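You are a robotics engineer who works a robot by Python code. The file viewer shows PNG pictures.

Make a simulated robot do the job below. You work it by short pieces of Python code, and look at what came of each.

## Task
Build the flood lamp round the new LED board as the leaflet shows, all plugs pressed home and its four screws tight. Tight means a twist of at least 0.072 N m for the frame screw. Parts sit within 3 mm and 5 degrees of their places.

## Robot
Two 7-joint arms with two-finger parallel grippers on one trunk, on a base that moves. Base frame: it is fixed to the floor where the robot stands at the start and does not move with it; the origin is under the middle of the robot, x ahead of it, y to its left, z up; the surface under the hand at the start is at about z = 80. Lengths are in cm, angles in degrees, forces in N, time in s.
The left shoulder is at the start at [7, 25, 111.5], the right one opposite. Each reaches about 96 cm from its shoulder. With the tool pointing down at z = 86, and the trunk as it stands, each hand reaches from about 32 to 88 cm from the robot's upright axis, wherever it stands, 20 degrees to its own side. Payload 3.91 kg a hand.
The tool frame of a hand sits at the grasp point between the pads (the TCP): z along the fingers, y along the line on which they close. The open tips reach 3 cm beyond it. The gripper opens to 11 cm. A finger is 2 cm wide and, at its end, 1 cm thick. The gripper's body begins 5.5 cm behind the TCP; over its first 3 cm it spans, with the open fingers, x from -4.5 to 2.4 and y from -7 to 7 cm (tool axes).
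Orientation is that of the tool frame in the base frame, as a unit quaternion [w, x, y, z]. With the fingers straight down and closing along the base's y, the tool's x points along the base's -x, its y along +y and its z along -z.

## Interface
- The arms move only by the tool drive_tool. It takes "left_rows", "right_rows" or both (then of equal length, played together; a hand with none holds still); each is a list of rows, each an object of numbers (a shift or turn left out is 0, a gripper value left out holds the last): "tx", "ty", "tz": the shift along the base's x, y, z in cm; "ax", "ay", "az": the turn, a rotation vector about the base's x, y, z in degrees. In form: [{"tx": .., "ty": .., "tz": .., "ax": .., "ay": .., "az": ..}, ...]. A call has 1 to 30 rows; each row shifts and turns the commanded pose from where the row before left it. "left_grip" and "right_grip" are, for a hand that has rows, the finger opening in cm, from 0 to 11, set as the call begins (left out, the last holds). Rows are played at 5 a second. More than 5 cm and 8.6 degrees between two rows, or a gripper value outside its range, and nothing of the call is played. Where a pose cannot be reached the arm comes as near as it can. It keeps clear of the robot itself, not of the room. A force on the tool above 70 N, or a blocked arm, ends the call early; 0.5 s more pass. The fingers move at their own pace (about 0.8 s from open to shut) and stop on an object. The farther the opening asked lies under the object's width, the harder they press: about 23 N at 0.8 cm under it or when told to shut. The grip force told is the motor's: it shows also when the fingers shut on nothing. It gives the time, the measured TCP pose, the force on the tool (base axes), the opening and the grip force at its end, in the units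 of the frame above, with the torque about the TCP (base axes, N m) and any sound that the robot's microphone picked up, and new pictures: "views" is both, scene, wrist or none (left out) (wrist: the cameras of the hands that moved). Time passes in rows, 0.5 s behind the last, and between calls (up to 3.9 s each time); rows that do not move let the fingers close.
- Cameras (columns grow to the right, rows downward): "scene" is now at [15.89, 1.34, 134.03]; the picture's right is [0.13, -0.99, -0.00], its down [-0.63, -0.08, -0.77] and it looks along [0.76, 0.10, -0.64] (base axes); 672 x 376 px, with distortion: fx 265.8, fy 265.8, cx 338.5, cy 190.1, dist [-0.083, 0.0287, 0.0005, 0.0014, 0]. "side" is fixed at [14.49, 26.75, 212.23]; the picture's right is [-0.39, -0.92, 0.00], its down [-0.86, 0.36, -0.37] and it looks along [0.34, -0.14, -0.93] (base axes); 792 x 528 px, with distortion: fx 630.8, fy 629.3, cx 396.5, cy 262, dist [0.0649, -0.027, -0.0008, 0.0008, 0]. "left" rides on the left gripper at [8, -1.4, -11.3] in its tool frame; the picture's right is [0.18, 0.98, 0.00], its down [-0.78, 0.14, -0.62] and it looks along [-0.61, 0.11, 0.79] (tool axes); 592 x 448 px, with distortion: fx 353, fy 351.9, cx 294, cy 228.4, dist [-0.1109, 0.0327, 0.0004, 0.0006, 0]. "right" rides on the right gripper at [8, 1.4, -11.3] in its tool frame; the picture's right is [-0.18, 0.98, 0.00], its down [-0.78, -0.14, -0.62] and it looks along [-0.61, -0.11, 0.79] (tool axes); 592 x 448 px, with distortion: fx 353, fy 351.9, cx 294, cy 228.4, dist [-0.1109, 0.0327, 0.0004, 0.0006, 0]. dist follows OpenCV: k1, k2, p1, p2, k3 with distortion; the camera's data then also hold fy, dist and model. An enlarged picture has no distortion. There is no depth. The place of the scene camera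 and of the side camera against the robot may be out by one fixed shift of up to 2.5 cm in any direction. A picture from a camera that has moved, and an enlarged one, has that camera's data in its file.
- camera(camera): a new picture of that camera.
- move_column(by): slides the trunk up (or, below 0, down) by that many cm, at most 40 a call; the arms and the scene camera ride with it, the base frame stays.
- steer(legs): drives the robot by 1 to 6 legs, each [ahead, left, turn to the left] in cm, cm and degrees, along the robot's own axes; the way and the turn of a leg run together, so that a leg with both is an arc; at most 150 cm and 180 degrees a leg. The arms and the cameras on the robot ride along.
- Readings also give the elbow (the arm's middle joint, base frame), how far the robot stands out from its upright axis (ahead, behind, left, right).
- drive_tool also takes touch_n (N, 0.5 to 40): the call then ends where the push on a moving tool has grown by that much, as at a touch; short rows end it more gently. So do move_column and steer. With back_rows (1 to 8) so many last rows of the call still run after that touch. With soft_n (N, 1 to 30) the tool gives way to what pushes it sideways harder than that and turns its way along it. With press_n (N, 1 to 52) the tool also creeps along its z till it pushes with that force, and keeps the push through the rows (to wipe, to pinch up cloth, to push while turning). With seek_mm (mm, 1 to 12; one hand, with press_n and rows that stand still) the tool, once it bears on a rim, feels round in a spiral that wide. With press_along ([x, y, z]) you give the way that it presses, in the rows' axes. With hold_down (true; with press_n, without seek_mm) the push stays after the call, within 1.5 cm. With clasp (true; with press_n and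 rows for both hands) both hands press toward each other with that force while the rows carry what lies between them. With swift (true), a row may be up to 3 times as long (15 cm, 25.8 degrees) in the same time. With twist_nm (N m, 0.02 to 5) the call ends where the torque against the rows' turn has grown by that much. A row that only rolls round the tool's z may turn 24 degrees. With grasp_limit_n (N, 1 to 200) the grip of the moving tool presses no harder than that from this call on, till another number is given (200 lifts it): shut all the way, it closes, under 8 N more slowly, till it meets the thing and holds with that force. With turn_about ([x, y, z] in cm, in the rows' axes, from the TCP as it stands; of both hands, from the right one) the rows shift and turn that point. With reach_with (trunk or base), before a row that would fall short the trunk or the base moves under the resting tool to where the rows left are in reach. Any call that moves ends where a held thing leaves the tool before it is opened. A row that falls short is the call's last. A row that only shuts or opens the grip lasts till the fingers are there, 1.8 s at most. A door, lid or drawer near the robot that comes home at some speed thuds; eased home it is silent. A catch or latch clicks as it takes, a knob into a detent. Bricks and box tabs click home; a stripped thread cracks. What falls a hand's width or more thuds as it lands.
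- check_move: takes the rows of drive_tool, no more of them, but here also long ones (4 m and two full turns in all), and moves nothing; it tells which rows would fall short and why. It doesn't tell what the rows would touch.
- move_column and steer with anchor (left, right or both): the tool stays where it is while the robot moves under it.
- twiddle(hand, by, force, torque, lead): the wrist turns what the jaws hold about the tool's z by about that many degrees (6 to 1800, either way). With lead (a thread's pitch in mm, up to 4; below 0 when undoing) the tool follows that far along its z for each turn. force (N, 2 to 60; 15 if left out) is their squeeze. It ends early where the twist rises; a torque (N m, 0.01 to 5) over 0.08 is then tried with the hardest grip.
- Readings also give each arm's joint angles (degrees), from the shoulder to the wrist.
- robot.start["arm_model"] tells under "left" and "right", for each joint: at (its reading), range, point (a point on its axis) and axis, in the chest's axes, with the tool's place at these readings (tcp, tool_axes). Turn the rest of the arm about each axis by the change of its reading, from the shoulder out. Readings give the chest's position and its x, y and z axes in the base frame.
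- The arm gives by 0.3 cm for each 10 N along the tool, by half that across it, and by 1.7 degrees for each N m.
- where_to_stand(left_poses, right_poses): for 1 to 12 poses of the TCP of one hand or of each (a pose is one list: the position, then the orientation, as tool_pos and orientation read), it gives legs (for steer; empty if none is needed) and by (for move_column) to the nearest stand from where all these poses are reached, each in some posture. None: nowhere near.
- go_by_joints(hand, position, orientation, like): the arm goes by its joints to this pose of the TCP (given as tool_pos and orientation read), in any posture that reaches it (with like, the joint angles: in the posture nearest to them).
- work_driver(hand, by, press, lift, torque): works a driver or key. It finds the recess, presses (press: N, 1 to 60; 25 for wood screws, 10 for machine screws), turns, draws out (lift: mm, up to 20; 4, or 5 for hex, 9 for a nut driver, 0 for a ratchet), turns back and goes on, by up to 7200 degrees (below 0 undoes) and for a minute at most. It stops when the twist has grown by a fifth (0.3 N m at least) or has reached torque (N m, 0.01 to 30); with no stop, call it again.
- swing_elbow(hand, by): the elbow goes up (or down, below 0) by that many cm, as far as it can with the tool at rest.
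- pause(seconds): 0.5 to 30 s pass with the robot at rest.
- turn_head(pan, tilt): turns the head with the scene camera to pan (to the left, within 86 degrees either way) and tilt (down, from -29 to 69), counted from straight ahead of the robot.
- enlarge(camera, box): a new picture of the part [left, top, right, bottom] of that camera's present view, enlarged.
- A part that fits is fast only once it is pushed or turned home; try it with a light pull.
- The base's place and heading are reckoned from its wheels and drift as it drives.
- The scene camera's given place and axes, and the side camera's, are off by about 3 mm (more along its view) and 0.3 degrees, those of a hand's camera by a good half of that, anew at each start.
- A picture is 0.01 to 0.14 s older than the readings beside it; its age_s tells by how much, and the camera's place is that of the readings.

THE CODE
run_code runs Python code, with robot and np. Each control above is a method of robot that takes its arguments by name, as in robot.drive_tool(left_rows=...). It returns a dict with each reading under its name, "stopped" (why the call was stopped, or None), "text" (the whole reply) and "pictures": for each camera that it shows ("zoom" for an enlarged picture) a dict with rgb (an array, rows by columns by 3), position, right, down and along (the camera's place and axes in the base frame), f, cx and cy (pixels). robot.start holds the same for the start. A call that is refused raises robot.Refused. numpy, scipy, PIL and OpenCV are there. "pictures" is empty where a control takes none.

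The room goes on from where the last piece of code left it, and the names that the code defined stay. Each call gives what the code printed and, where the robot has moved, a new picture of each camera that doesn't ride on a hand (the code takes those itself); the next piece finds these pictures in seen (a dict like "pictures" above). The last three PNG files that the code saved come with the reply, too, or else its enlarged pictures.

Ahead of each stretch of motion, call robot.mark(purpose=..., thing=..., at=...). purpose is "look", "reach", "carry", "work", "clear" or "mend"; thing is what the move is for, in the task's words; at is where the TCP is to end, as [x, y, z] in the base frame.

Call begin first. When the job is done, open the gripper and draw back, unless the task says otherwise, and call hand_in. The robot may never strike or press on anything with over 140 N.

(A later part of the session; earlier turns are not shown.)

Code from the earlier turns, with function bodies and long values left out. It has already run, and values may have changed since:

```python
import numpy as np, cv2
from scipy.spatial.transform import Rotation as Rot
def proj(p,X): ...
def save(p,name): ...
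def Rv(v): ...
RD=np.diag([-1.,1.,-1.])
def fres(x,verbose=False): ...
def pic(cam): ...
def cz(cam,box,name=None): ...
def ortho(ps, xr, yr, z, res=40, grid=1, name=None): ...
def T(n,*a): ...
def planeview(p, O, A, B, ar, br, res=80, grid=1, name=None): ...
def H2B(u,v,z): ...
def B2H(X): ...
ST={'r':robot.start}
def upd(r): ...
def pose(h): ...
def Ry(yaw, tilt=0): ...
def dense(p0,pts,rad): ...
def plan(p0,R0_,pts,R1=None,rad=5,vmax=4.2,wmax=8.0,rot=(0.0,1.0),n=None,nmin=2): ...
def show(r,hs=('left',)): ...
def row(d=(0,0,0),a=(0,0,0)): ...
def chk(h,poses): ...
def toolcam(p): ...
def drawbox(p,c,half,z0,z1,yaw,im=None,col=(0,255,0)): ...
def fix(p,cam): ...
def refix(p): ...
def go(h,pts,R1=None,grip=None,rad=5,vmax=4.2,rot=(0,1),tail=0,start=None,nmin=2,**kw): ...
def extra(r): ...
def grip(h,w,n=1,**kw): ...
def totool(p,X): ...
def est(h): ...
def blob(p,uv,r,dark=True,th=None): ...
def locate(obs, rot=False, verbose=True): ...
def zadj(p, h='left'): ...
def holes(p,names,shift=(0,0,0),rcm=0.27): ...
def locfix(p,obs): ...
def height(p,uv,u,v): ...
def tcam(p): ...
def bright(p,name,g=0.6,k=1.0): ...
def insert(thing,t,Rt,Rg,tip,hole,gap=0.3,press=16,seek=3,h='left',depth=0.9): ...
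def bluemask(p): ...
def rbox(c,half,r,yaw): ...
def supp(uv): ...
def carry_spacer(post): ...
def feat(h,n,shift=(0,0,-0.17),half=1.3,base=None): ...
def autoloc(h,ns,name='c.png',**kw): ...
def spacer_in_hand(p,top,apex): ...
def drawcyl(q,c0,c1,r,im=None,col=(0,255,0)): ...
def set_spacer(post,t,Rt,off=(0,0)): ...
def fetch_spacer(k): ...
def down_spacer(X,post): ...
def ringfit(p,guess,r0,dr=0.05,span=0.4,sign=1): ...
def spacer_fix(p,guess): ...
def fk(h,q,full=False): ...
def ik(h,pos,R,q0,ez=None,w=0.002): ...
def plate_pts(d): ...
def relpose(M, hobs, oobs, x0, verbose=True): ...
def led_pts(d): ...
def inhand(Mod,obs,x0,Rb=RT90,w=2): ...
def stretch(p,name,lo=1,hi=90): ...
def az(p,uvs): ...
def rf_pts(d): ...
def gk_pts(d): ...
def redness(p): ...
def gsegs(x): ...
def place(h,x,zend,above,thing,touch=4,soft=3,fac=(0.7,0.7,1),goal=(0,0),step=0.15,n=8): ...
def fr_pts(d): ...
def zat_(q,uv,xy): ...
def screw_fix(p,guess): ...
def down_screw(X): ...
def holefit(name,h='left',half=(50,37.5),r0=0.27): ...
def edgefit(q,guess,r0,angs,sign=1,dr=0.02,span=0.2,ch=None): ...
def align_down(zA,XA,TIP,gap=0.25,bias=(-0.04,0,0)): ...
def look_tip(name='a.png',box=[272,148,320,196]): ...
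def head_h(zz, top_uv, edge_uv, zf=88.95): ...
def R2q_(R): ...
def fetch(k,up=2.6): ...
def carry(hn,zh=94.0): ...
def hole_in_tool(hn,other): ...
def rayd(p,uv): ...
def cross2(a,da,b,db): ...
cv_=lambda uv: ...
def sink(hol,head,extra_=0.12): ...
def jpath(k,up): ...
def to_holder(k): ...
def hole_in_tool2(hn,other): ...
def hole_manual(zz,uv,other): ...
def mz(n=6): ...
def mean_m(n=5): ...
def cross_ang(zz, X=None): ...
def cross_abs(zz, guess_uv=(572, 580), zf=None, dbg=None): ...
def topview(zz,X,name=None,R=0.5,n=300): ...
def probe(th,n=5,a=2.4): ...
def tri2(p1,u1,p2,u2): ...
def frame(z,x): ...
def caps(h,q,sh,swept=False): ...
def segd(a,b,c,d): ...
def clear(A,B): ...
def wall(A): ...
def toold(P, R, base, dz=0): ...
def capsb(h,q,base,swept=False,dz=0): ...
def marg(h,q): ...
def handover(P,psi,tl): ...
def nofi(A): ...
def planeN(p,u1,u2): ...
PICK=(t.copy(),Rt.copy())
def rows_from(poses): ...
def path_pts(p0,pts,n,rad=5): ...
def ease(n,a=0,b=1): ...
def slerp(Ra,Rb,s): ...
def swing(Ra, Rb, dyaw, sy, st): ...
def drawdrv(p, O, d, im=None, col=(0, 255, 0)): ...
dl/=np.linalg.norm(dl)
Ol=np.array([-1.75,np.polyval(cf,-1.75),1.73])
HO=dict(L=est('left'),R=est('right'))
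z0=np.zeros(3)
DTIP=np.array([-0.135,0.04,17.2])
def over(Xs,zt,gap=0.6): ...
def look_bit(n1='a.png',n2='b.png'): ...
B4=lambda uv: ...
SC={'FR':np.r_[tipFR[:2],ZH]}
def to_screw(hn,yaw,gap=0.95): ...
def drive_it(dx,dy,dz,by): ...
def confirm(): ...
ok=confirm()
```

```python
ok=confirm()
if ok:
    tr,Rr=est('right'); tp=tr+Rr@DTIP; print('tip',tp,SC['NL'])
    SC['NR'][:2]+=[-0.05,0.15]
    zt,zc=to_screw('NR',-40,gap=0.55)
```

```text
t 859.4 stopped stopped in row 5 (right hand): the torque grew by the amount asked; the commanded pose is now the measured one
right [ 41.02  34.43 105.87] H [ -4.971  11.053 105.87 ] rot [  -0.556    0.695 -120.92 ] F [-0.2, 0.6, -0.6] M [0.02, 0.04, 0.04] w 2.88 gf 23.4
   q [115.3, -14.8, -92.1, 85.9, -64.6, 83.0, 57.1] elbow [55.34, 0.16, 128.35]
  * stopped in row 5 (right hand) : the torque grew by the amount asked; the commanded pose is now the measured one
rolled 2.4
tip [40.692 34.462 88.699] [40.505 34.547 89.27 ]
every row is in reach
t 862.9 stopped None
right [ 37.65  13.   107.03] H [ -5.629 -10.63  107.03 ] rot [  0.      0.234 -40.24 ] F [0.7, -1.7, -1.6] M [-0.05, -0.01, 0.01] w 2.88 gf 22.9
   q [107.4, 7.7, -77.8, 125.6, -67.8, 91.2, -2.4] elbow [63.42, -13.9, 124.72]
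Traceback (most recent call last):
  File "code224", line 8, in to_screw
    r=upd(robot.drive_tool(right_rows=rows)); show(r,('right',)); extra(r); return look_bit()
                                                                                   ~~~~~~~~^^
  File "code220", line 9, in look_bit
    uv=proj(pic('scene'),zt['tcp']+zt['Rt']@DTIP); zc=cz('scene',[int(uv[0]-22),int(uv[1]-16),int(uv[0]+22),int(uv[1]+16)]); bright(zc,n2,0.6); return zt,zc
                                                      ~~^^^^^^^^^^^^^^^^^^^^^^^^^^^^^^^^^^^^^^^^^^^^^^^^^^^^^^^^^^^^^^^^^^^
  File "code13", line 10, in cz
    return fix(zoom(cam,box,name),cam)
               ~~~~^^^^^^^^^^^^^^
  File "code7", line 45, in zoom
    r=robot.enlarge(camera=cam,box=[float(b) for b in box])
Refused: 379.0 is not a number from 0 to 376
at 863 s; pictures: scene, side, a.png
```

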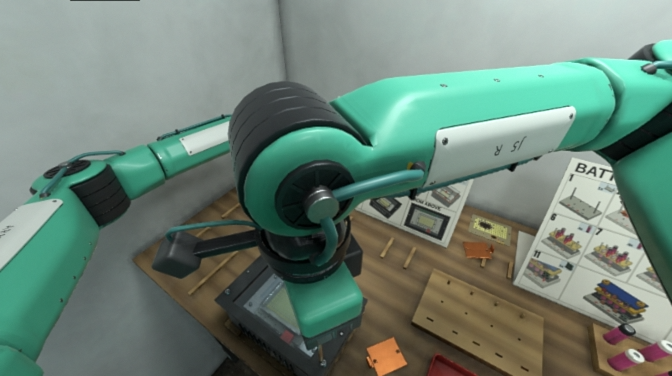

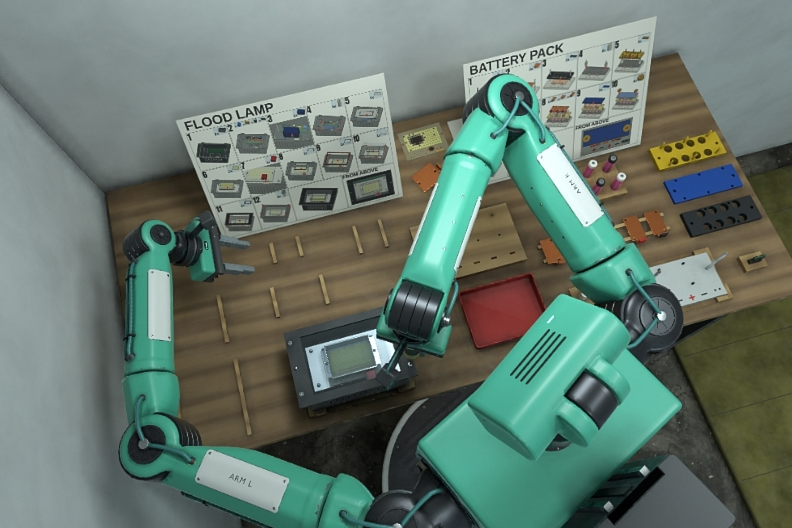

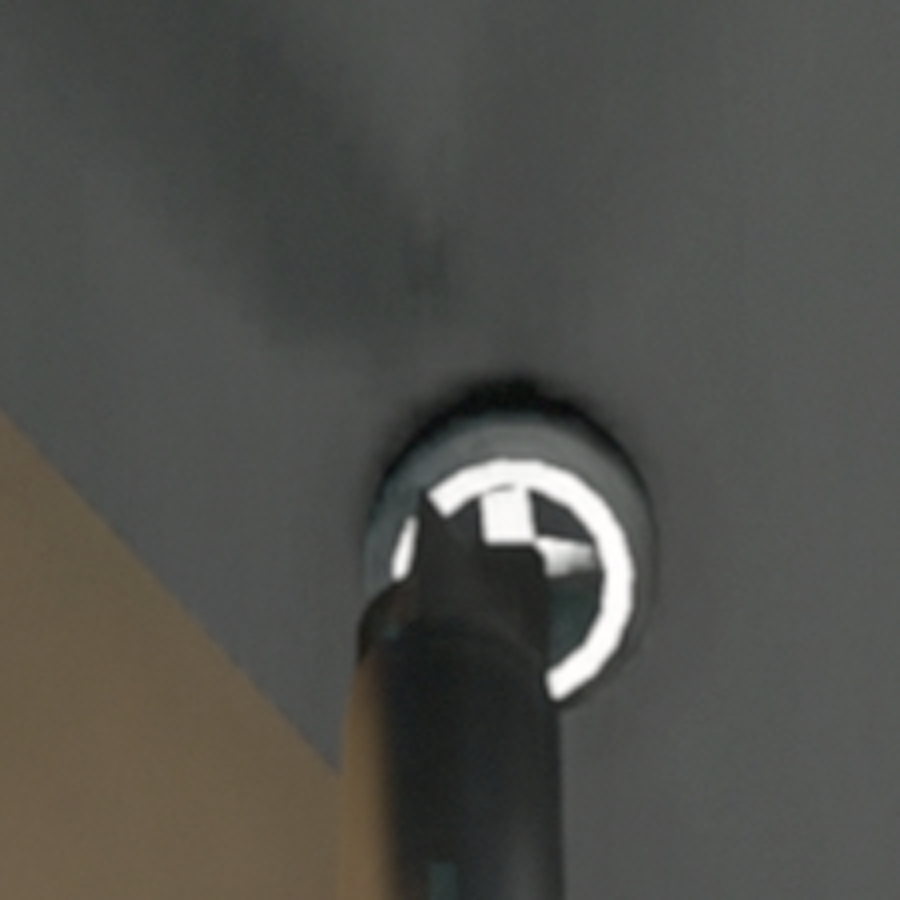

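```python
def look_bit(n1='a.png',n2='b.png'):
    zt=zadj(cz('right',[260,60,335,125]),'right'); im=(np.clip(zt['rgb']/255.,0,1)**0.7*255).astype(np.uint8)
    save(cv2.resize(im[70:295,165:390],None,fx=4,fy=4,interpolation=cv2.INTER_CUBIC),n1)
    uv=proj(pic('scene'),zt['tcp']+zt['Rt']@DTIP); uv[1]=min(uv[1],359); zc=cz('scene',[int(uv[0]-22),int(uv[1]-16),int(uv[0]+22),int(uv[1]+16)]); bright(zc,n2,0.6); return zt,zc
tr,Rr=est('right'); d_=Rr@np.array([-0.375,0.122,0.08])
robot.mark(purpose='reach',thing='frame screw',at=(tr+d_).tolist())
r=upd(robot.drive_tool(right_rows=[row(d_*0.5),row(d_*0.5)])); show(r,('right',))
zt,zc=look_bit()
```

```text
t 863.7 stopped None
right [ 37.99  12.79 106.8 ] H [ -5.265 -10.796 106.8  ] rot [  0.      0.117 -40.24 ] F [0.3, 0.2, -1.8] M [-0.01, 0.03, -0.01] w 2.88 gf 23.1
   q [107.4, 8.4, -78.5, 125.8, -68.1, 90.8, -3.0] elbow [63.41, -14.3, 124.84]
at 864 s; pictures: scene, side, a.png, b.png
```

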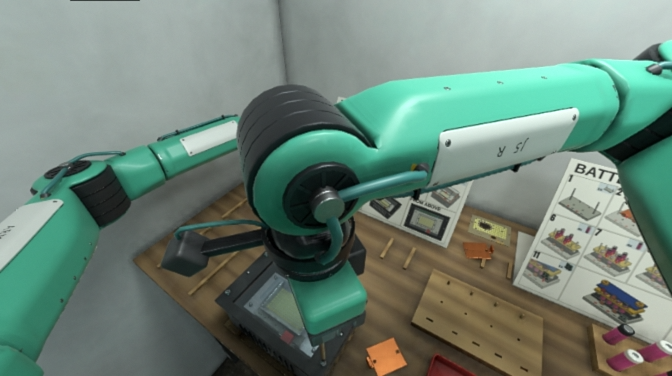

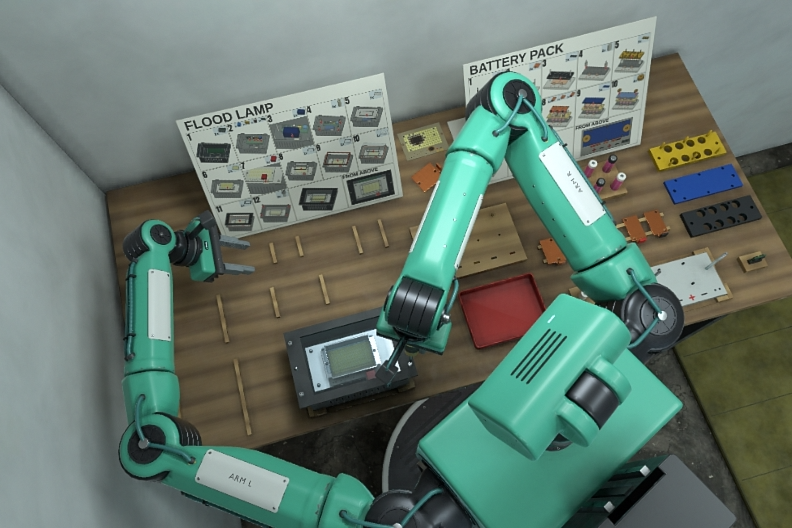

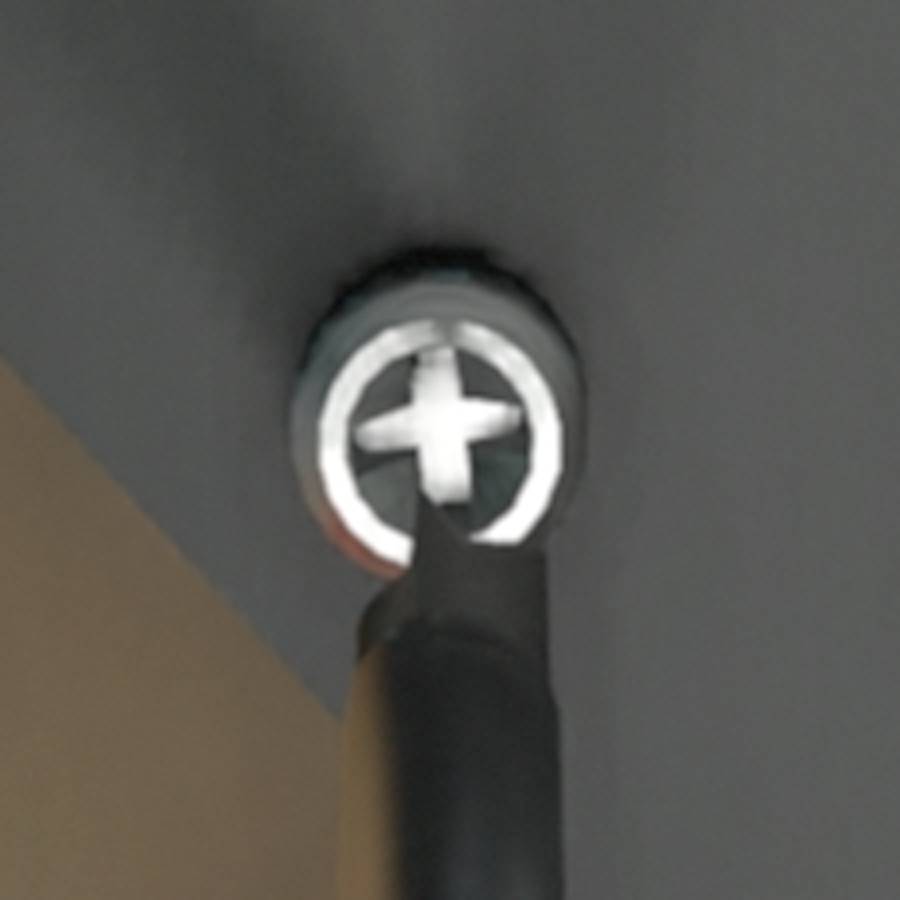

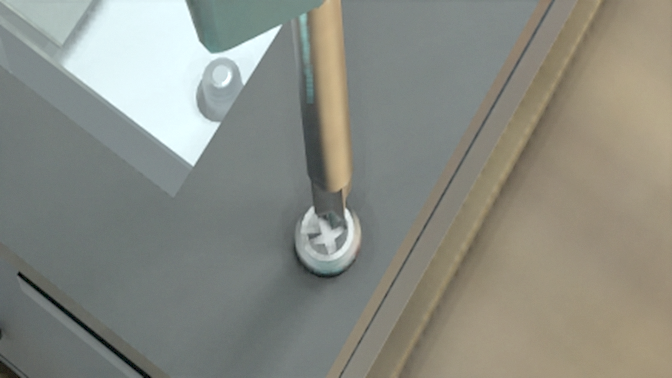

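```python
r=drive_it(0.09,0.0,0.0,270)
if r['stopped'] and 'twist has grown' in r['stopped']: ok=confirm(); print(ok)
zt,zc=look_bit()
```

```text
t 886.1 stopped the twist has grown
right [ 37.93  12.87 106.06] H [ -5.335 -10.724 106.06 ] rot [  -0.       0.266 -106.833] F [-0.5, 0.1, -1.9] M [0.05, 0.05, -0.04] w 2.88 gf 22.8
   q [115.0, 9.3, -85.6, 126.4, -65.3, 82.0, 60.6] elbow [61.72, -15.0, 129.44]
  * turned : 26.0
t 887.5 stopped stopped in row 5 (right hand): the torque grew by the amount asked; the commanded pose is now the measured one
right [ 37.98  12.9  106.06] H [ -5.289 -10.688 106.06 ] rot [  -0.268    0.268 -108.804] F [-1.0, 0.2, 0.2] M [0.03, 0.06, -0.02] w 2.91 gf 23.1
   q [115.1, 9.3, -85.7, 126.2, -65.1, 81.9, 62.1] elbow [61.81, -15.31, 129.54]
  * stopped in row 5 (right hand) : the torque grew by the amount asked; the commanded pose is now the measured one
rolled 1.5
True
at 888 s; pictures: scene, side, a.png, b.png
```

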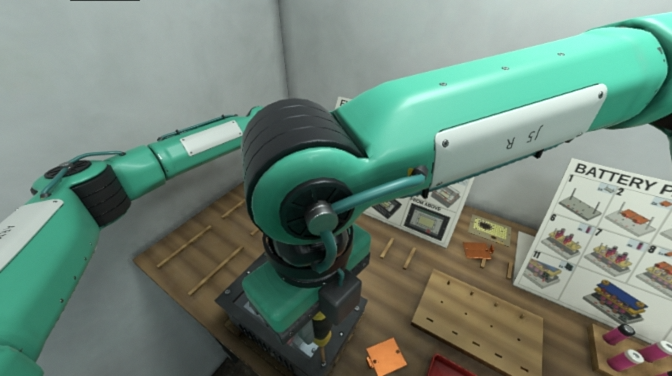

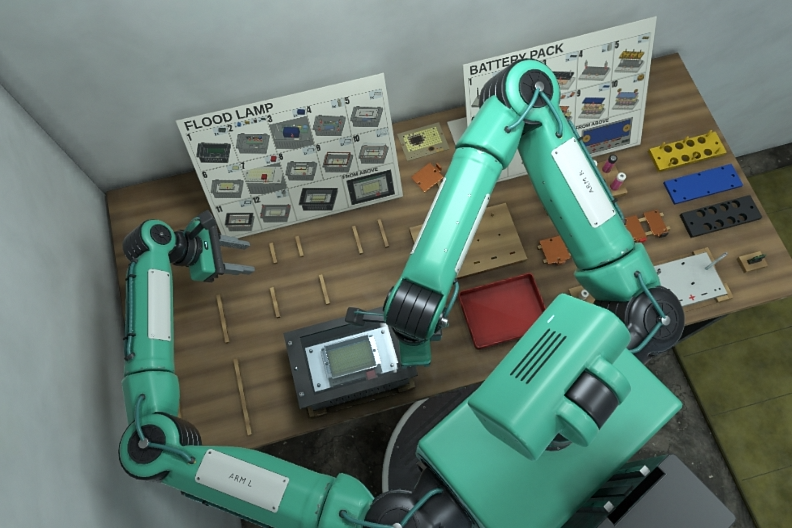

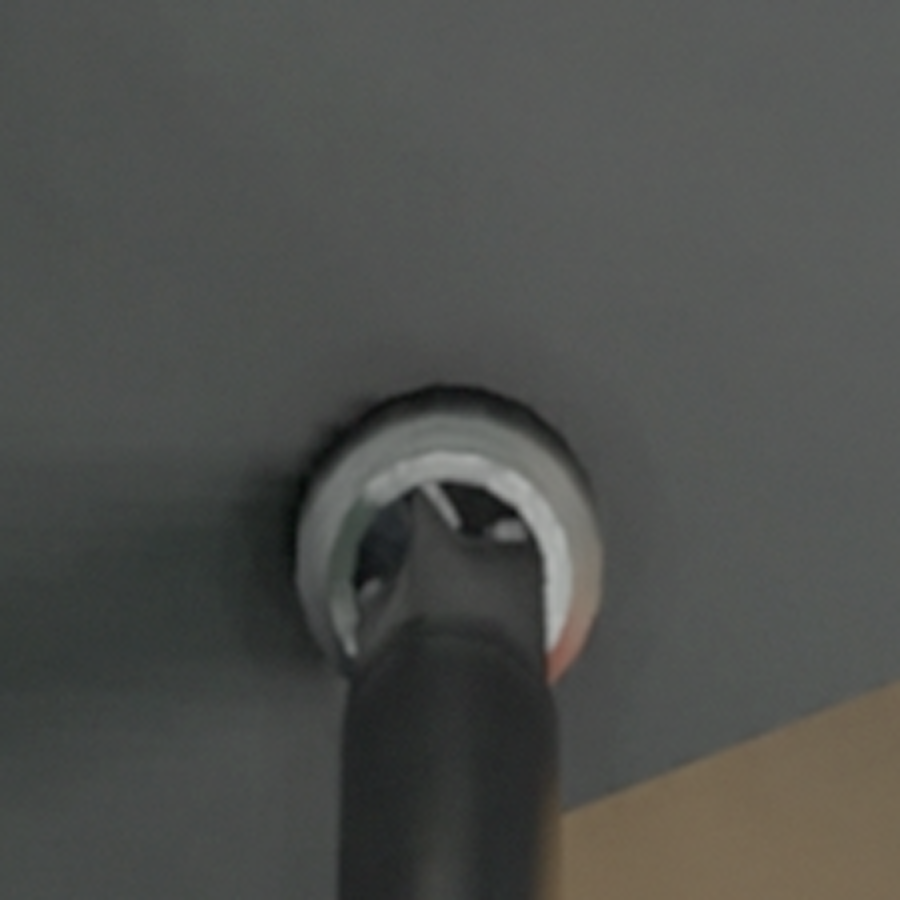

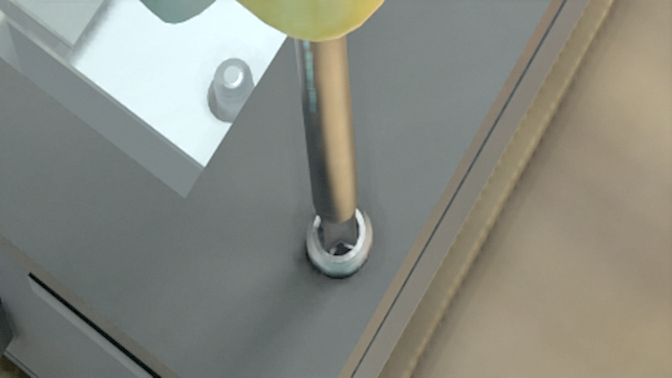

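```python
ENG={'FR':(np.array([48.33,11.64,105.9]),-106.7),'FL':(np.array([51.0,33.21,105.88]),157.3),'NL':(np.array([41.0,34.44,105.88]),-120.9)}
def revisit(hn,yaw=None):
    tr,Rr=est('right'); P_,y=ENG[hn]; y=y+4 if yaw is None else yaw; tg=P_+[0,0,1.05]
    robot.mark(purpose='reach',thing='frame screw',at=tg.tolist())
    rows=plan(tr,Rr,[tr+[0,0,2.3],tg+[0,0,1.1],tg],Ry(y),rad=1.1,vmax=3.0,rot=(0.12,0.95))
    r=upd(robot.drive_tool(right_rows=rows)); show(r,('right',)); extra(r); return look_bit()
zt,zc=revisit('FR')
```

```text
t 889.5 stopped None
right [ 48.3   11.62 106.86] H [  5.11  -10.664 106.86 ] rot [  -0.       0.131 -102.34 ] F [0.4, -0.3, -0.6] M [0.01, 0.03, 0.0] w 2.91 gf 22.8
   q [110.9, 19.9, -85.8, 119.8, -67.6, 89.7, 40.3] elbow [63.32, -22.16, 125.37]
at 890 s; pictures: scene, side, a.png, b.png
```

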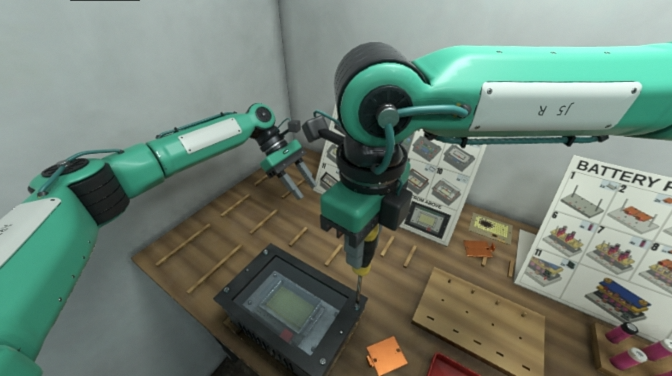

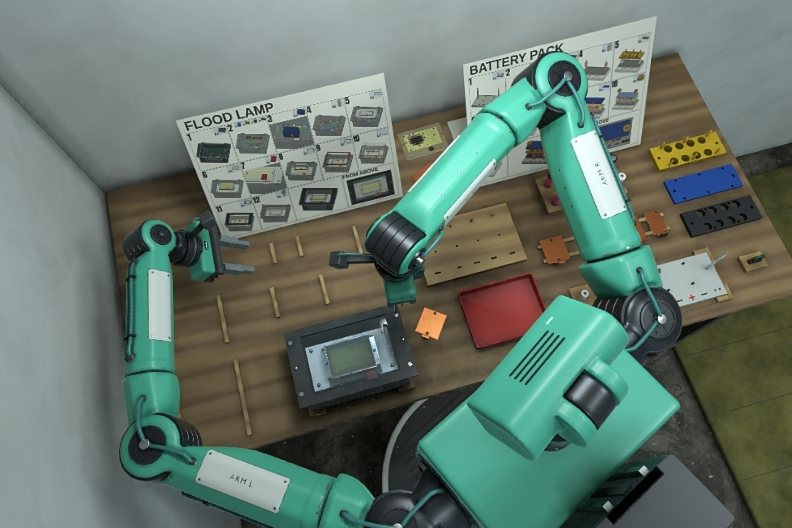

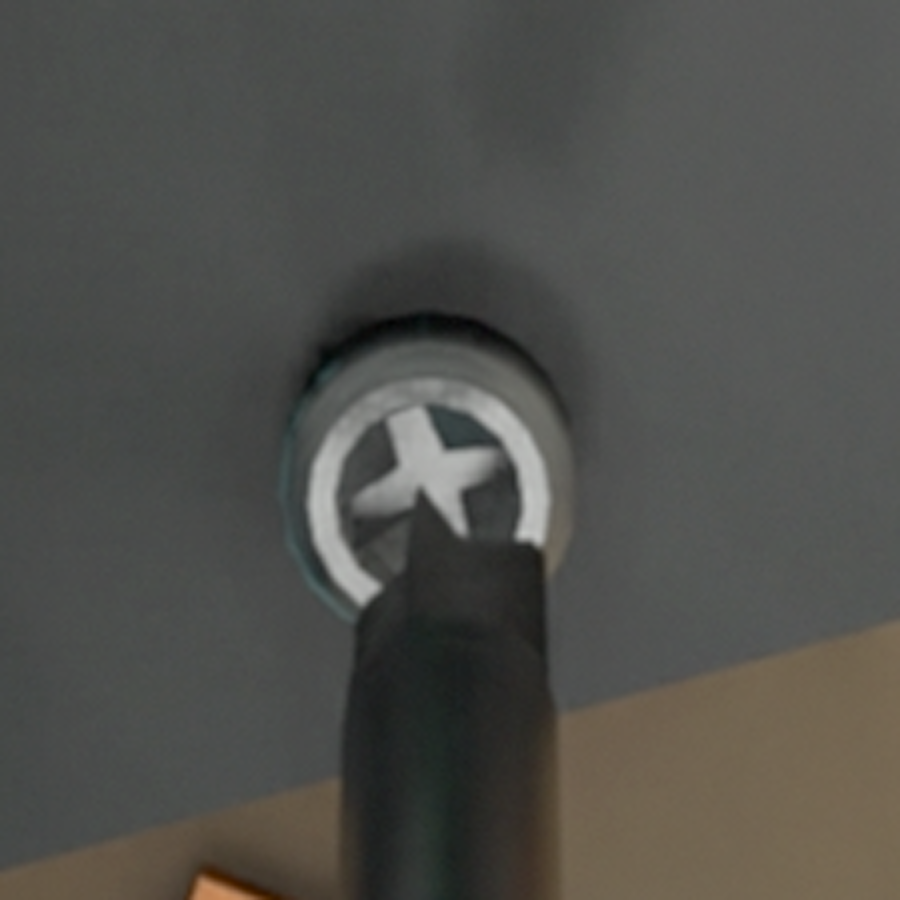

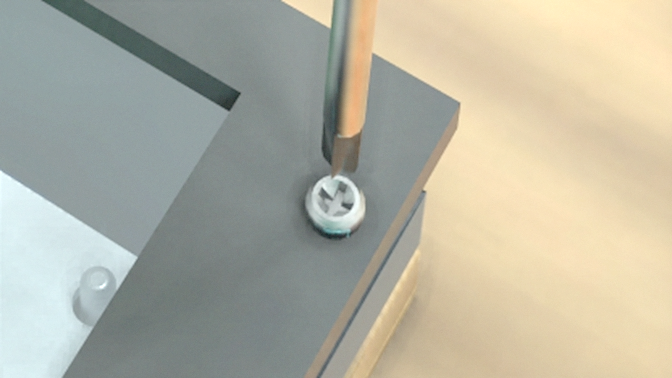

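```python
def reseat(dx,dy,th=0.11,n=25):
    tr,Rr=est('right'); l=Rr@np.array([dx,dy,0])
    robot.mark(purpose='work',thing='frame screw',at=(tr+l-[0,0,1.0]).tolist())
    r=upd(robot.drive_tool(right_rows=[row(l+[0,0,-0.25]),row((0,0,-0.3)),row((0,0,-0.25)),row((0,0,-0.2)),row((0,0,-0.15))],touch_n=6)); show(r,('right',))
    look_bit('c.png','b.png')
    tr,Rr=est('right'); q7=r['right_joint angles'][6]; y0=Rot.from_matrix(Rr@RD.T).as_rotvec(degrees=True)[2]; n=int(min(n,(168-q7)/2))
    r=upd(robot.drive_tool(right_rows=[row(),row()]+[row((0,0,0),(0,0,-2.0))]*n,press_n=10,twist_nm=th,turn_about=(Rr@DTIP).tolist())); show(r,('right',)); extra(r)
    print('yaw from',y0); return r
r=reseat(-0.035,-0.06)
zt,zc=look_bit()
```

```text
t 890.9 stopped None
right [ 48.21  11.5  106.02] H [  5.036 -10.795 106.02 ] rot [   0.394   -0.131 -102.34 ] F [-0.5, 0.1, 3.9] M [-0.08, 0.01, 0.02] w 2.91 gf 23.0
   q [110.2, 19.7, -86.6, 120.5, -69.0, 89.1, 41.1] elbow [63.85, -22.16, 124.99]
t 893.0 stopped stopped in row 7 (right hand): the torque grew by the amount asked; the commanded pose is now the measured one
right [ 48.04  11.66 105.93] H [  4.847 -10.657 105.93 ] rot [   0.268   -0.536 -109.536] F [0.5, 0.2, -0.4] M [-0.05, -0.01, 0.03] w 2.91 gf 23.6
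   q [111.0, 19.4, -87.2, 120.4, -68.5, 88.7, 48.0] elbow [63.58, -21.75, 125.13]
  * stopped in row 7 (right hand) : the torque grew by the amount asked; the commanded pose is now the measured one
yaw from -102.46860106401893
at 893 s; pictures: scene, side, c.png, a.png, b.png
```

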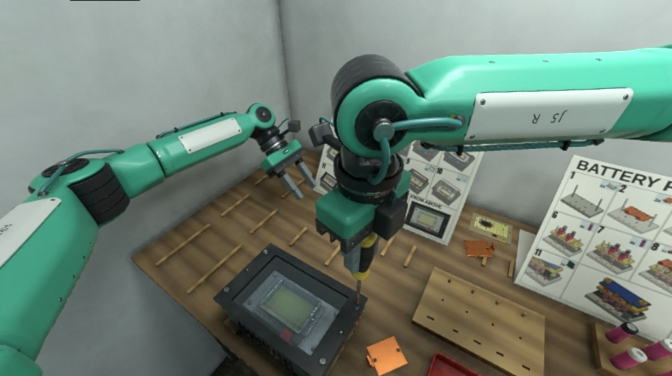

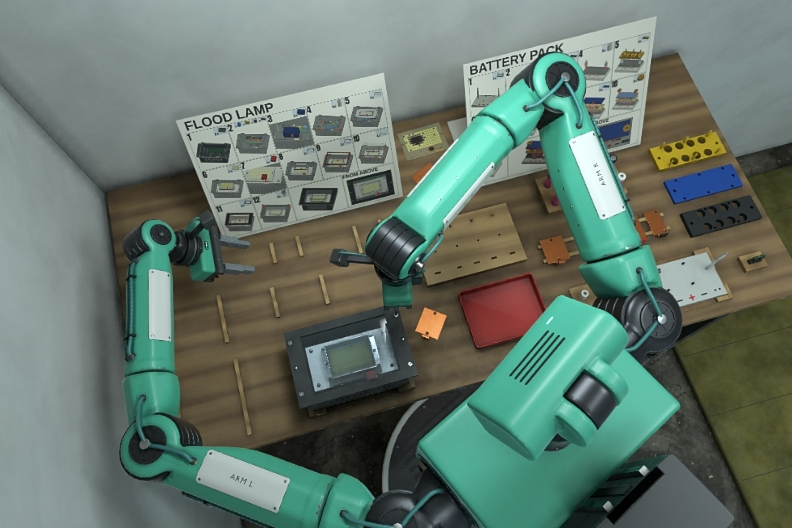

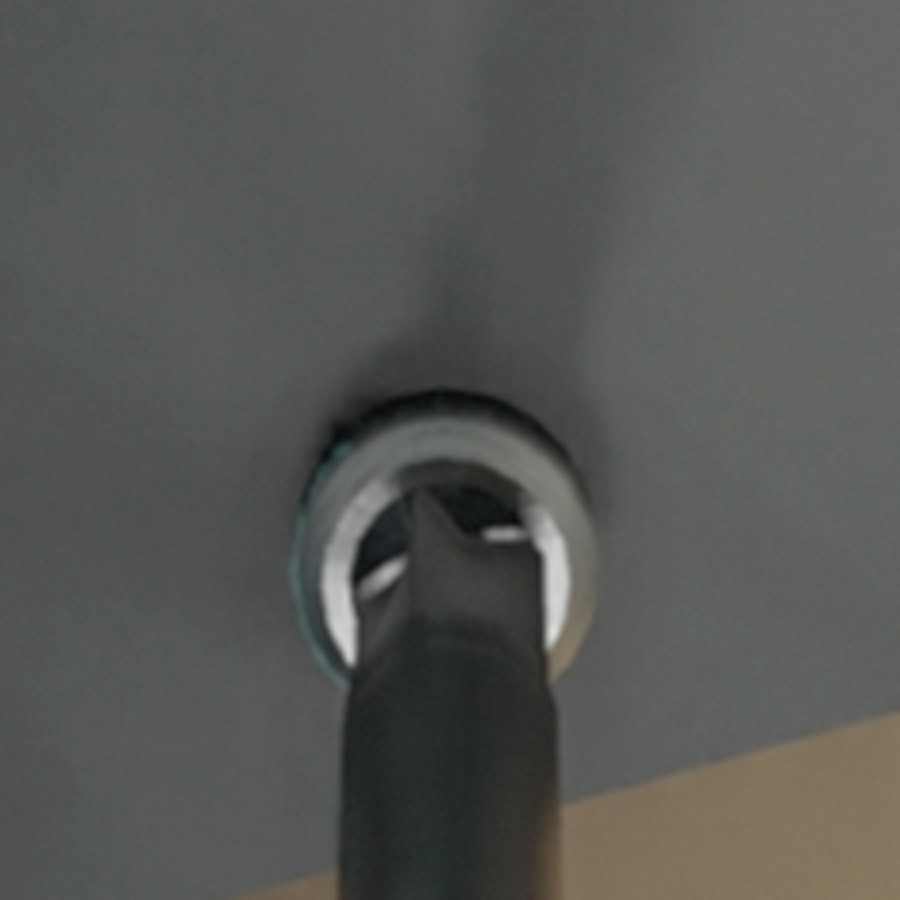

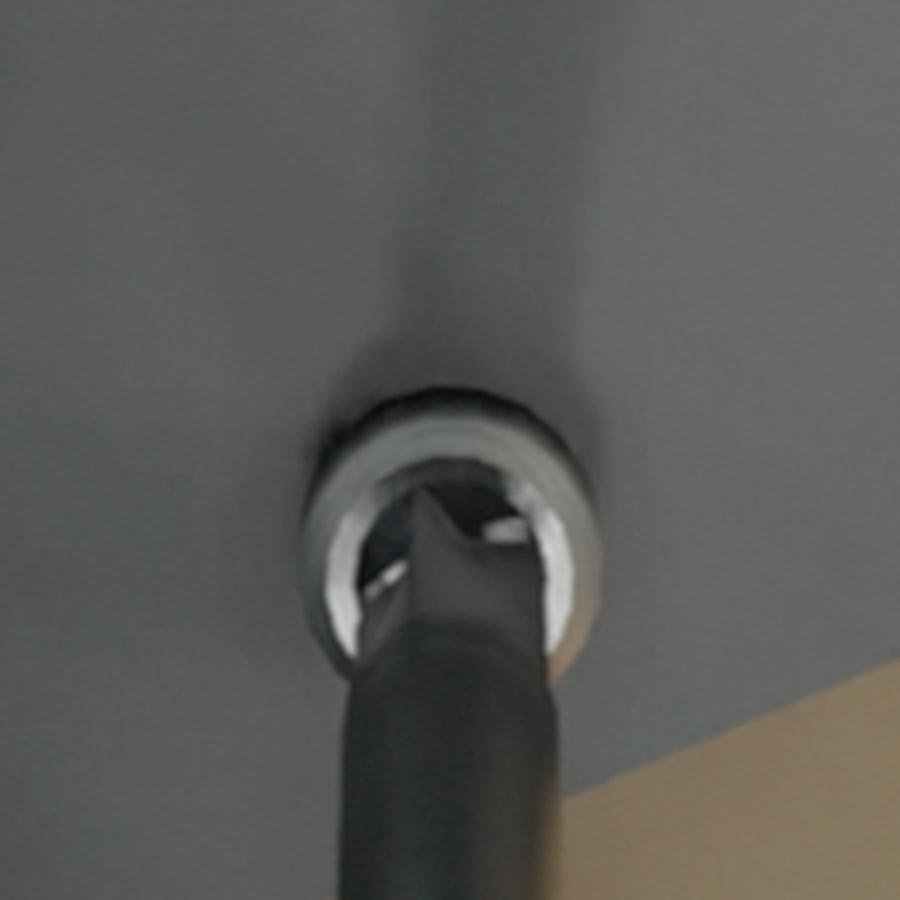

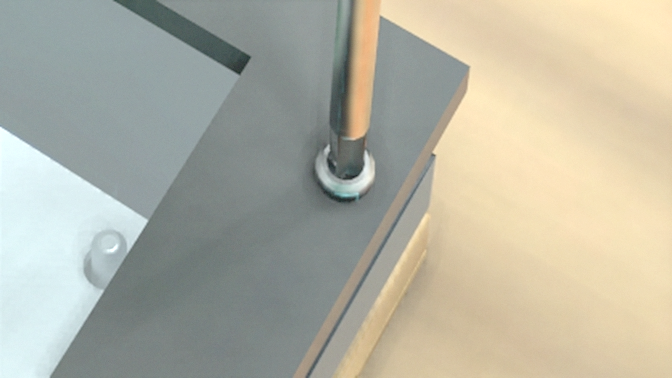

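```python
tl,Rl=est('left'); tr,Rr=est('right'); n=26
PLh,RLh=HO['L']; PRh,RRh=HO['R']
m=19
PsR=path_pts(tr,[tr+[0,0,3.3],np.array([56,12,108.3]),PRh],m,rad=1.6); sr=ease(m,0.13,1)
posesR=[(PsR[i],swing(Rr,RRh,101.5,sr[i],sr[i])) for i in range(m+1)]+[(PRh,RRh)]*(n-m)
PsL=path_pts(tl,[np.array([70,32,100.]),PLh-7.5*RLh[:,2],PLh],n-4,rad=4); PsL=np.vstack([np.tile(tl,(4,1)),PsL]); sl=ease(n)
posesL=[(PsL[i],slerp(Rl,RLh,sl[i])) for i in range(n+1)]
ql=np.array(ST['r']['left_joint angles']); qr=np.array(ST['r']['right_joint angles'])
for i in list(range(0,n+1,2)):
    ql,e,_=ik('left',*posesL[i],ql); qr,e2,_=ik('right',*posesR[i],qr); P_,R_=posesR[i]; tipP=P_+17.2*R_[:,2]
    print(i,np.round(B2H(tipP),1),clear(caps('left',ql,z0),caps('right',qr,z0)+[('drv',P_,tipP,1.0)]),wall(caps('left',ql,z0)),np.round(np.linalg.norm(posesL[i][0]-PLh),1))
rowsL,rowsR=rows_from(posesL),rows_from(posesR); print(max(np.linalg.norm([x['ax'],x['ay'],x['az']]) for x in rowsR)); print(robot.check_move(left_rows=rowsL,right_rows=rowsR)['text'])
```

```text
0 [  5.  -10.7  88.7] (24.3, 'cam', 'cam') (5.4, 'el') 24.2
2 [  5.  -10.7  89.6] (24.5, 'up', 'bo') (5.4, 'el') 24.2
4 [  6.  -10.6  91.7] (25.2, 'up', 'bo') (5.4, 'el') 24.2
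6 [10.4 -9.9 91.9] (24.4, 'cam', 'cam') (5.3, 'el') 23.2
8 [14.4 -8.2 92. ] (21.6, 'fi', 'drv') (5.0, 'el') 20.7
10 [17.8 -5.7 92.4] (16.7, 'fi', 'drv') (4.8, 'el') 18.2
12 [20.2 -2.8 92.5] (12.1, 'fi', 'drv') (4.8, 'el') 15.8
14 [21.4  0.2 92.7] (8.4, 'fi', 'drv') (4.8, 'el') 13.3
16 [21.6  2.9 93. ] (5.8, 'fi', 'drv') (4.9, 'el') 10.9
18 [21.2  4.4 93.4] (4.6, 'fi', 'drv') (5.2, 'el') 8.9
20 [21.1  4.6 93.5] (3.6, 'fi', 'drv') (5.7, 'el') 7.0
22 [21.1  4.6 93.5] (0.9, 'fi', 'drv') (6.2, 'el') 4.1
24 [21.1  4.6 93.5] (-2.0, 'fi', 'drv') (6.7, 'el') 1.2
26 [21.1  4.6 93.5] (-2.6, 'fi', 'drv') (6.9, 'el') 0.0
7.901845940531592
every row is in reach
at 893 s; pictures: scene, side
```

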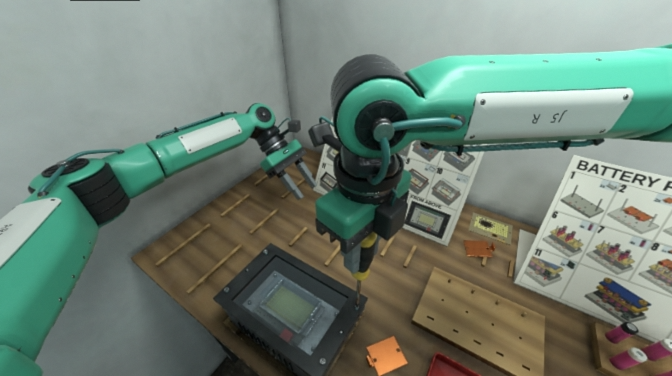

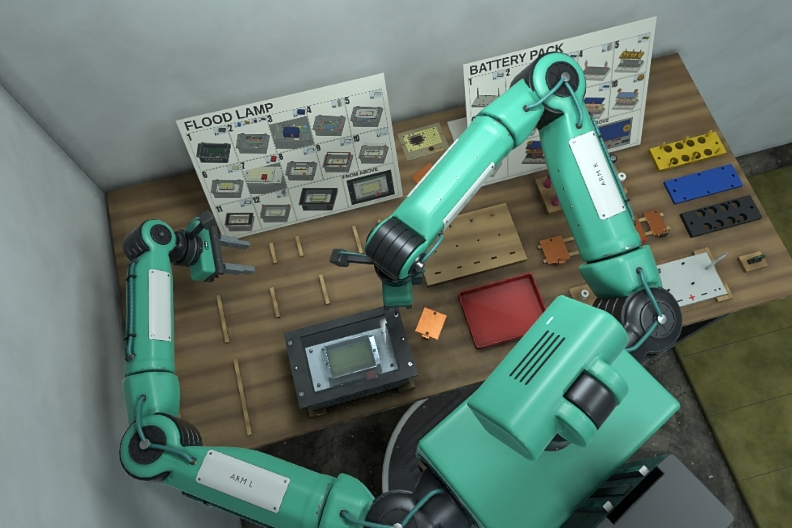

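```python
robot.mark(purpose='carry',thing='screwdriver',at=PRh.tolist())
r=upd(robot.drive_tool(left_rows=rowsL,right_rows=rowsR)); show(r,('left','right')); extra(r)
zl=zadj(cz('left',[200,0,400,280])); tl,Rl=est('left'); save(drawdrv(zl,tl+Rl@Ol,Rl@dl),'a.png')
zc3=cz('scene',[335,130,445,215]); save(zc3,'b.png')
```

```text
t 899.2 stopped None
left [ 64.9   17.13 102.79] H [ 20.889  -3.117 102.79 ] rot [-29.43   34.526  78.097] F [0.3, -0.1, -1.2] M [-0.03, 0.01, 0.0] w 4.76 gf 0.1
   q [91.5, 30.5, -84.0, 93.4, 125.6, -71.7, 123.9] elbow [39.09, 54.13, 112.7]
right [ 64.29  12.06 105.  ] H [ 20.919  -8.224 105.   ] rot [47.707 -3.306 -7.44 ] F [-1.0, -0.2, -0.4] M [-0.06, 0.02, -0.02] w 2.91 gf 22.7
   q [92.7, 45.4, -82.8, 121.1, -95.1, 50.1, -75.0] elbow [61.95, -39.0, 113.06]
at 899 s; pictures: scene, side, a.png, b.png
```

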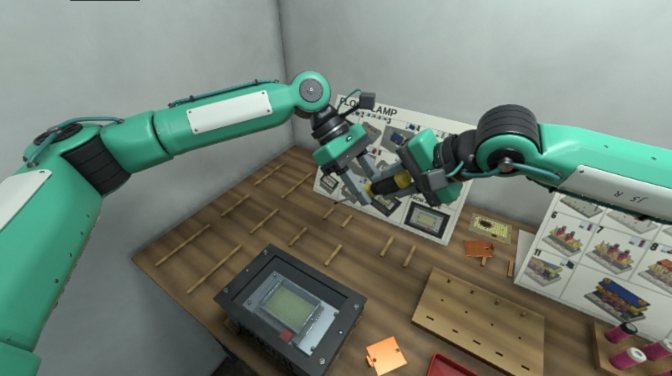

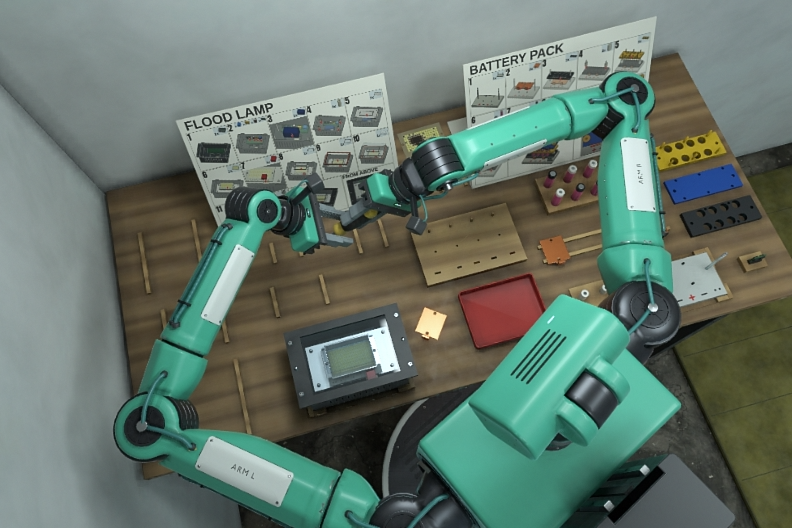

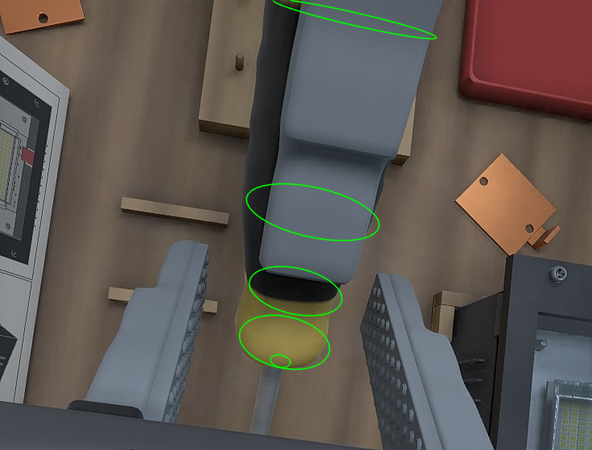

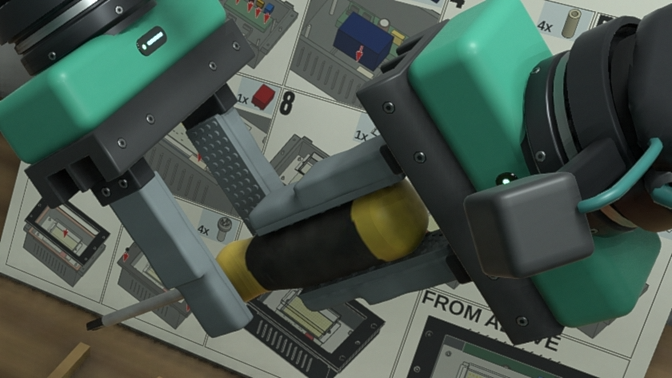

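```python
robot.mark(purpose='reach',thing='screwdriver',at=PLh.tolist())
r=grip('left',0,2); assert 2.3<r['left_grip_width']<3.0 and r['left_grasp_force']>20
tr,Rr=est('right'); tg=tr-11.5*Rr[:,2]
robot.mark(purpose='clear',thing='screwdriver',at=tg.tolist())
r=upd(robot.drive_tool(right_rows=[row(),row()]+plan(tr,Rr,[tg],None,vmax=2.6),right_grip=5.6)); show(r,('left','right')); extra(r)
zl=zadj(cz('left',[200,0,400,280])); tl,Rl=est('left'); save(drawdrv(zl,tl+Rl@Ol,Rl@dl),'a.png')
zc3=cz('scene',[335,150,425,215]); save(drawdrv(zc3,tl+Rl@Ol,Rl@dl),'b.png')
```

```text
t 899.9 stopped None
left [ 64.95  17.12 102.8 ] H [ 20.939  -3.121 102.8  ] rot [-29.43   34.526  78.097] F [-0.1, -1.3, -0.2] M [0.04, -0.05, 0.0] w 2.66 gf 22.9
   q [91.5, 30.5, -84.0, 93.2, 125.7, -71.8, 124.0] elbow [39.09, 54.13, 112.7]
  * left_mean force : [0.33, -0.19, 0.07]
  * right_mean force : [-0.41, 0.43, -0.98]
t 902.6 stopped None
left [ 64.94  17.12 102.76] H [ 20.93   -3.122 102.76 ] rot [-29.45   34.678  78.152] F [-0.1, -0.8, -0.5] M [0.0, 0.01, 0.0] w 2.66 gf 23.6
   q [91.5, 30.5, -84.0, 93.2, 125.7, -71.9, 123.9] elbow [39.09, 54.13, 112.7]
right [ 63.28   3.56 112.74] H [ 20.982 -16.783 112.74 ] rot [47.81  -3.305 -7.555] F [-0.2, -0.5, 0.4] M [0.04, -0.02, 0.0] w 5.6 gf 0.1
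   q [99.0, 57.3, -75.9, 124.9, -78.4, 57.0, -83.4] elbow [57.53, -45.98, 115.81]
at 903 s; pictures: scene, side, a.png, b.png
```

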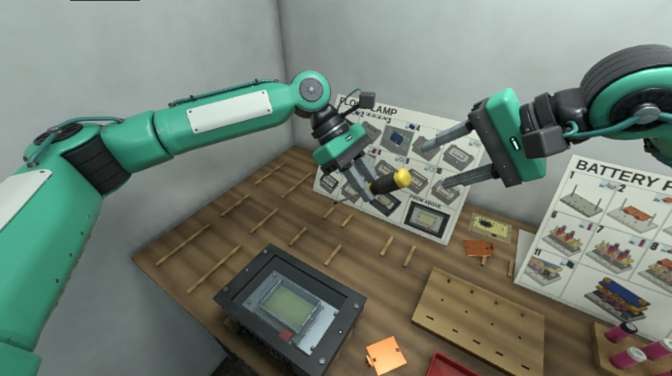

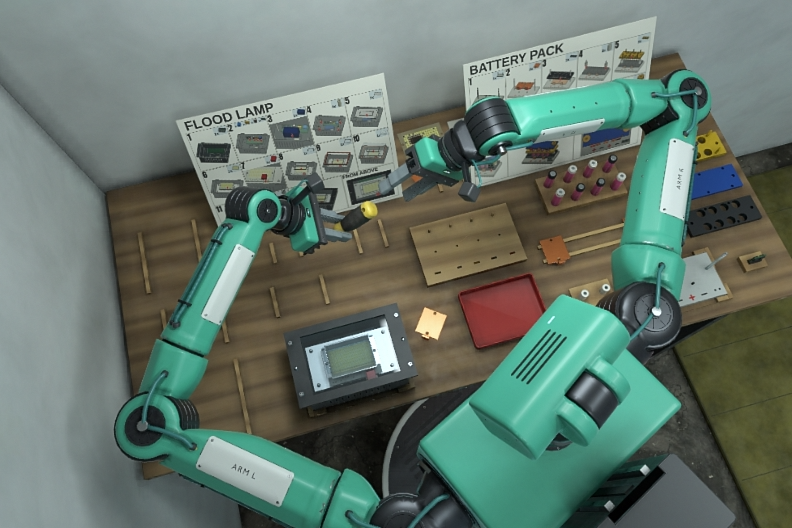

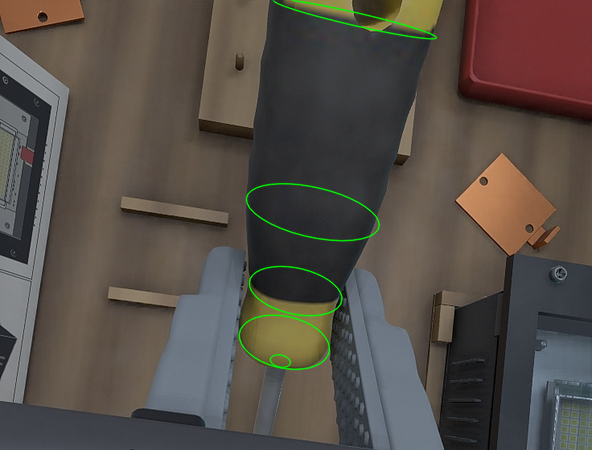

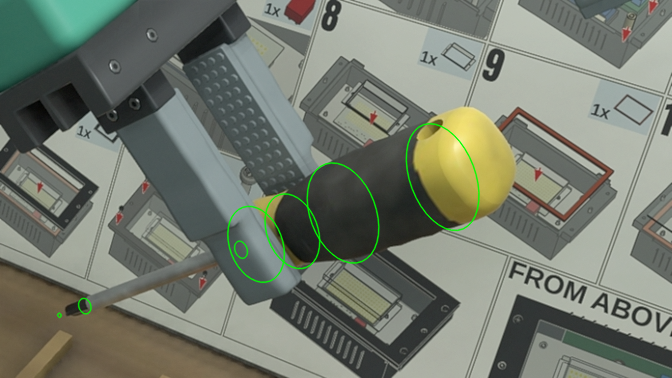

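```python
tl,Rl=est('left'); Pk,Rk=PICK; n=30
endP=Pk+[-0.8,0,4.0]
Ps=path_pts(endP,[np.array([66.5,38,98.5]),tl],n,rad=8); sy=ease(n,0.12,1); st=ease(n,0.45,1)
poses=[(Ps[i],swing(Rk,Rl,179,sy[i],st[i])) for i in range(n+1)][::-1]
rowsL=rows_from(poses); print(max(np.linalg.norm([x['ax'],x['ay'],x['az']]) for x in rowsL))
ql=np.array(ST['r']['left_joint angles']); qr=np.array(ST['r']['right_joint angles']); worst=[]
for i in range(0,n+1,2):
    ql,e,_=ik('left',*poses[i],ql); P_,R_=poses[i]; tipP,butt=P_+R_@[-12,0,1.85],P_+R_@[7.5,0,1.85]; A=caps('left',ql,z0)+[('drv',tipP,butt,1.7)]
    h=B2H(tipP); worst.append((round(34.8+0.3*(h[2]-80.6)-h[0],1),wall(A)[0],clear(A,caps('right',qr,z0))[0]))
print(worst); print(robot.check_move(left_rows=rowsL)['text']); assert min(min(w) for w in worst)>2.5
robot.mark(purpose='carry',thing='screwdriver',at=Pk.tolist())
r=upd(robot.drive_tool(left_rows=rowsL)); show(r); extra(r)
bright(pic('left'),'a.png',0.8); zc2=cz('scene',[255,140,325,205]); bright(zc2,'b.png',0.8)
```

```text
7.900046518209195
[(np.float64(17.7), 7.0, 3.9), (np.float64(16.9), 7.4, 4.9), (np.float64(14.9), 8.4, 8.1), (np.float64(12.7), 9.2, 11.7), (np.float64(10.6), 9.4, 13.0), (np.float64(9.0), 8.9, 15.5), (np.float64(7.8), 7.9, 18.9), (np.float64(7.1), 6.6, 20.8), (np.float64(6.8), 5.3, 23.4), (np.float64(6.8), 5.1, 26.3), (np.float64(7.0), 5.4, 29.0), (np.float64(7.5), 5.9, 30.7), (np.float64(8.4), 6.5, 32.6), (np.float64(8.4), 7.4, 34.7), (np.float64(6.4), 6.2, 36.8), (np.float64(5.6), 5.5, 37.3)]
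every row is in reach
t 909.0 stopped None
left [78.46 48.54 87.32] H [30.405 29.745 87.32 ] rot [  2.464   2.334 -97.517] F [0.2, 0.1, -0.1] M [0.05, 0.0, 0.0] w 2.66 gf 23.0
   q [86.1, 26.0, -90.9, 53.4, 85.8, -85.9, -87.3] elbow [41.18, 51.98, 109.45]
at 909 s; pictures: scene, side, a.png, b.png
```

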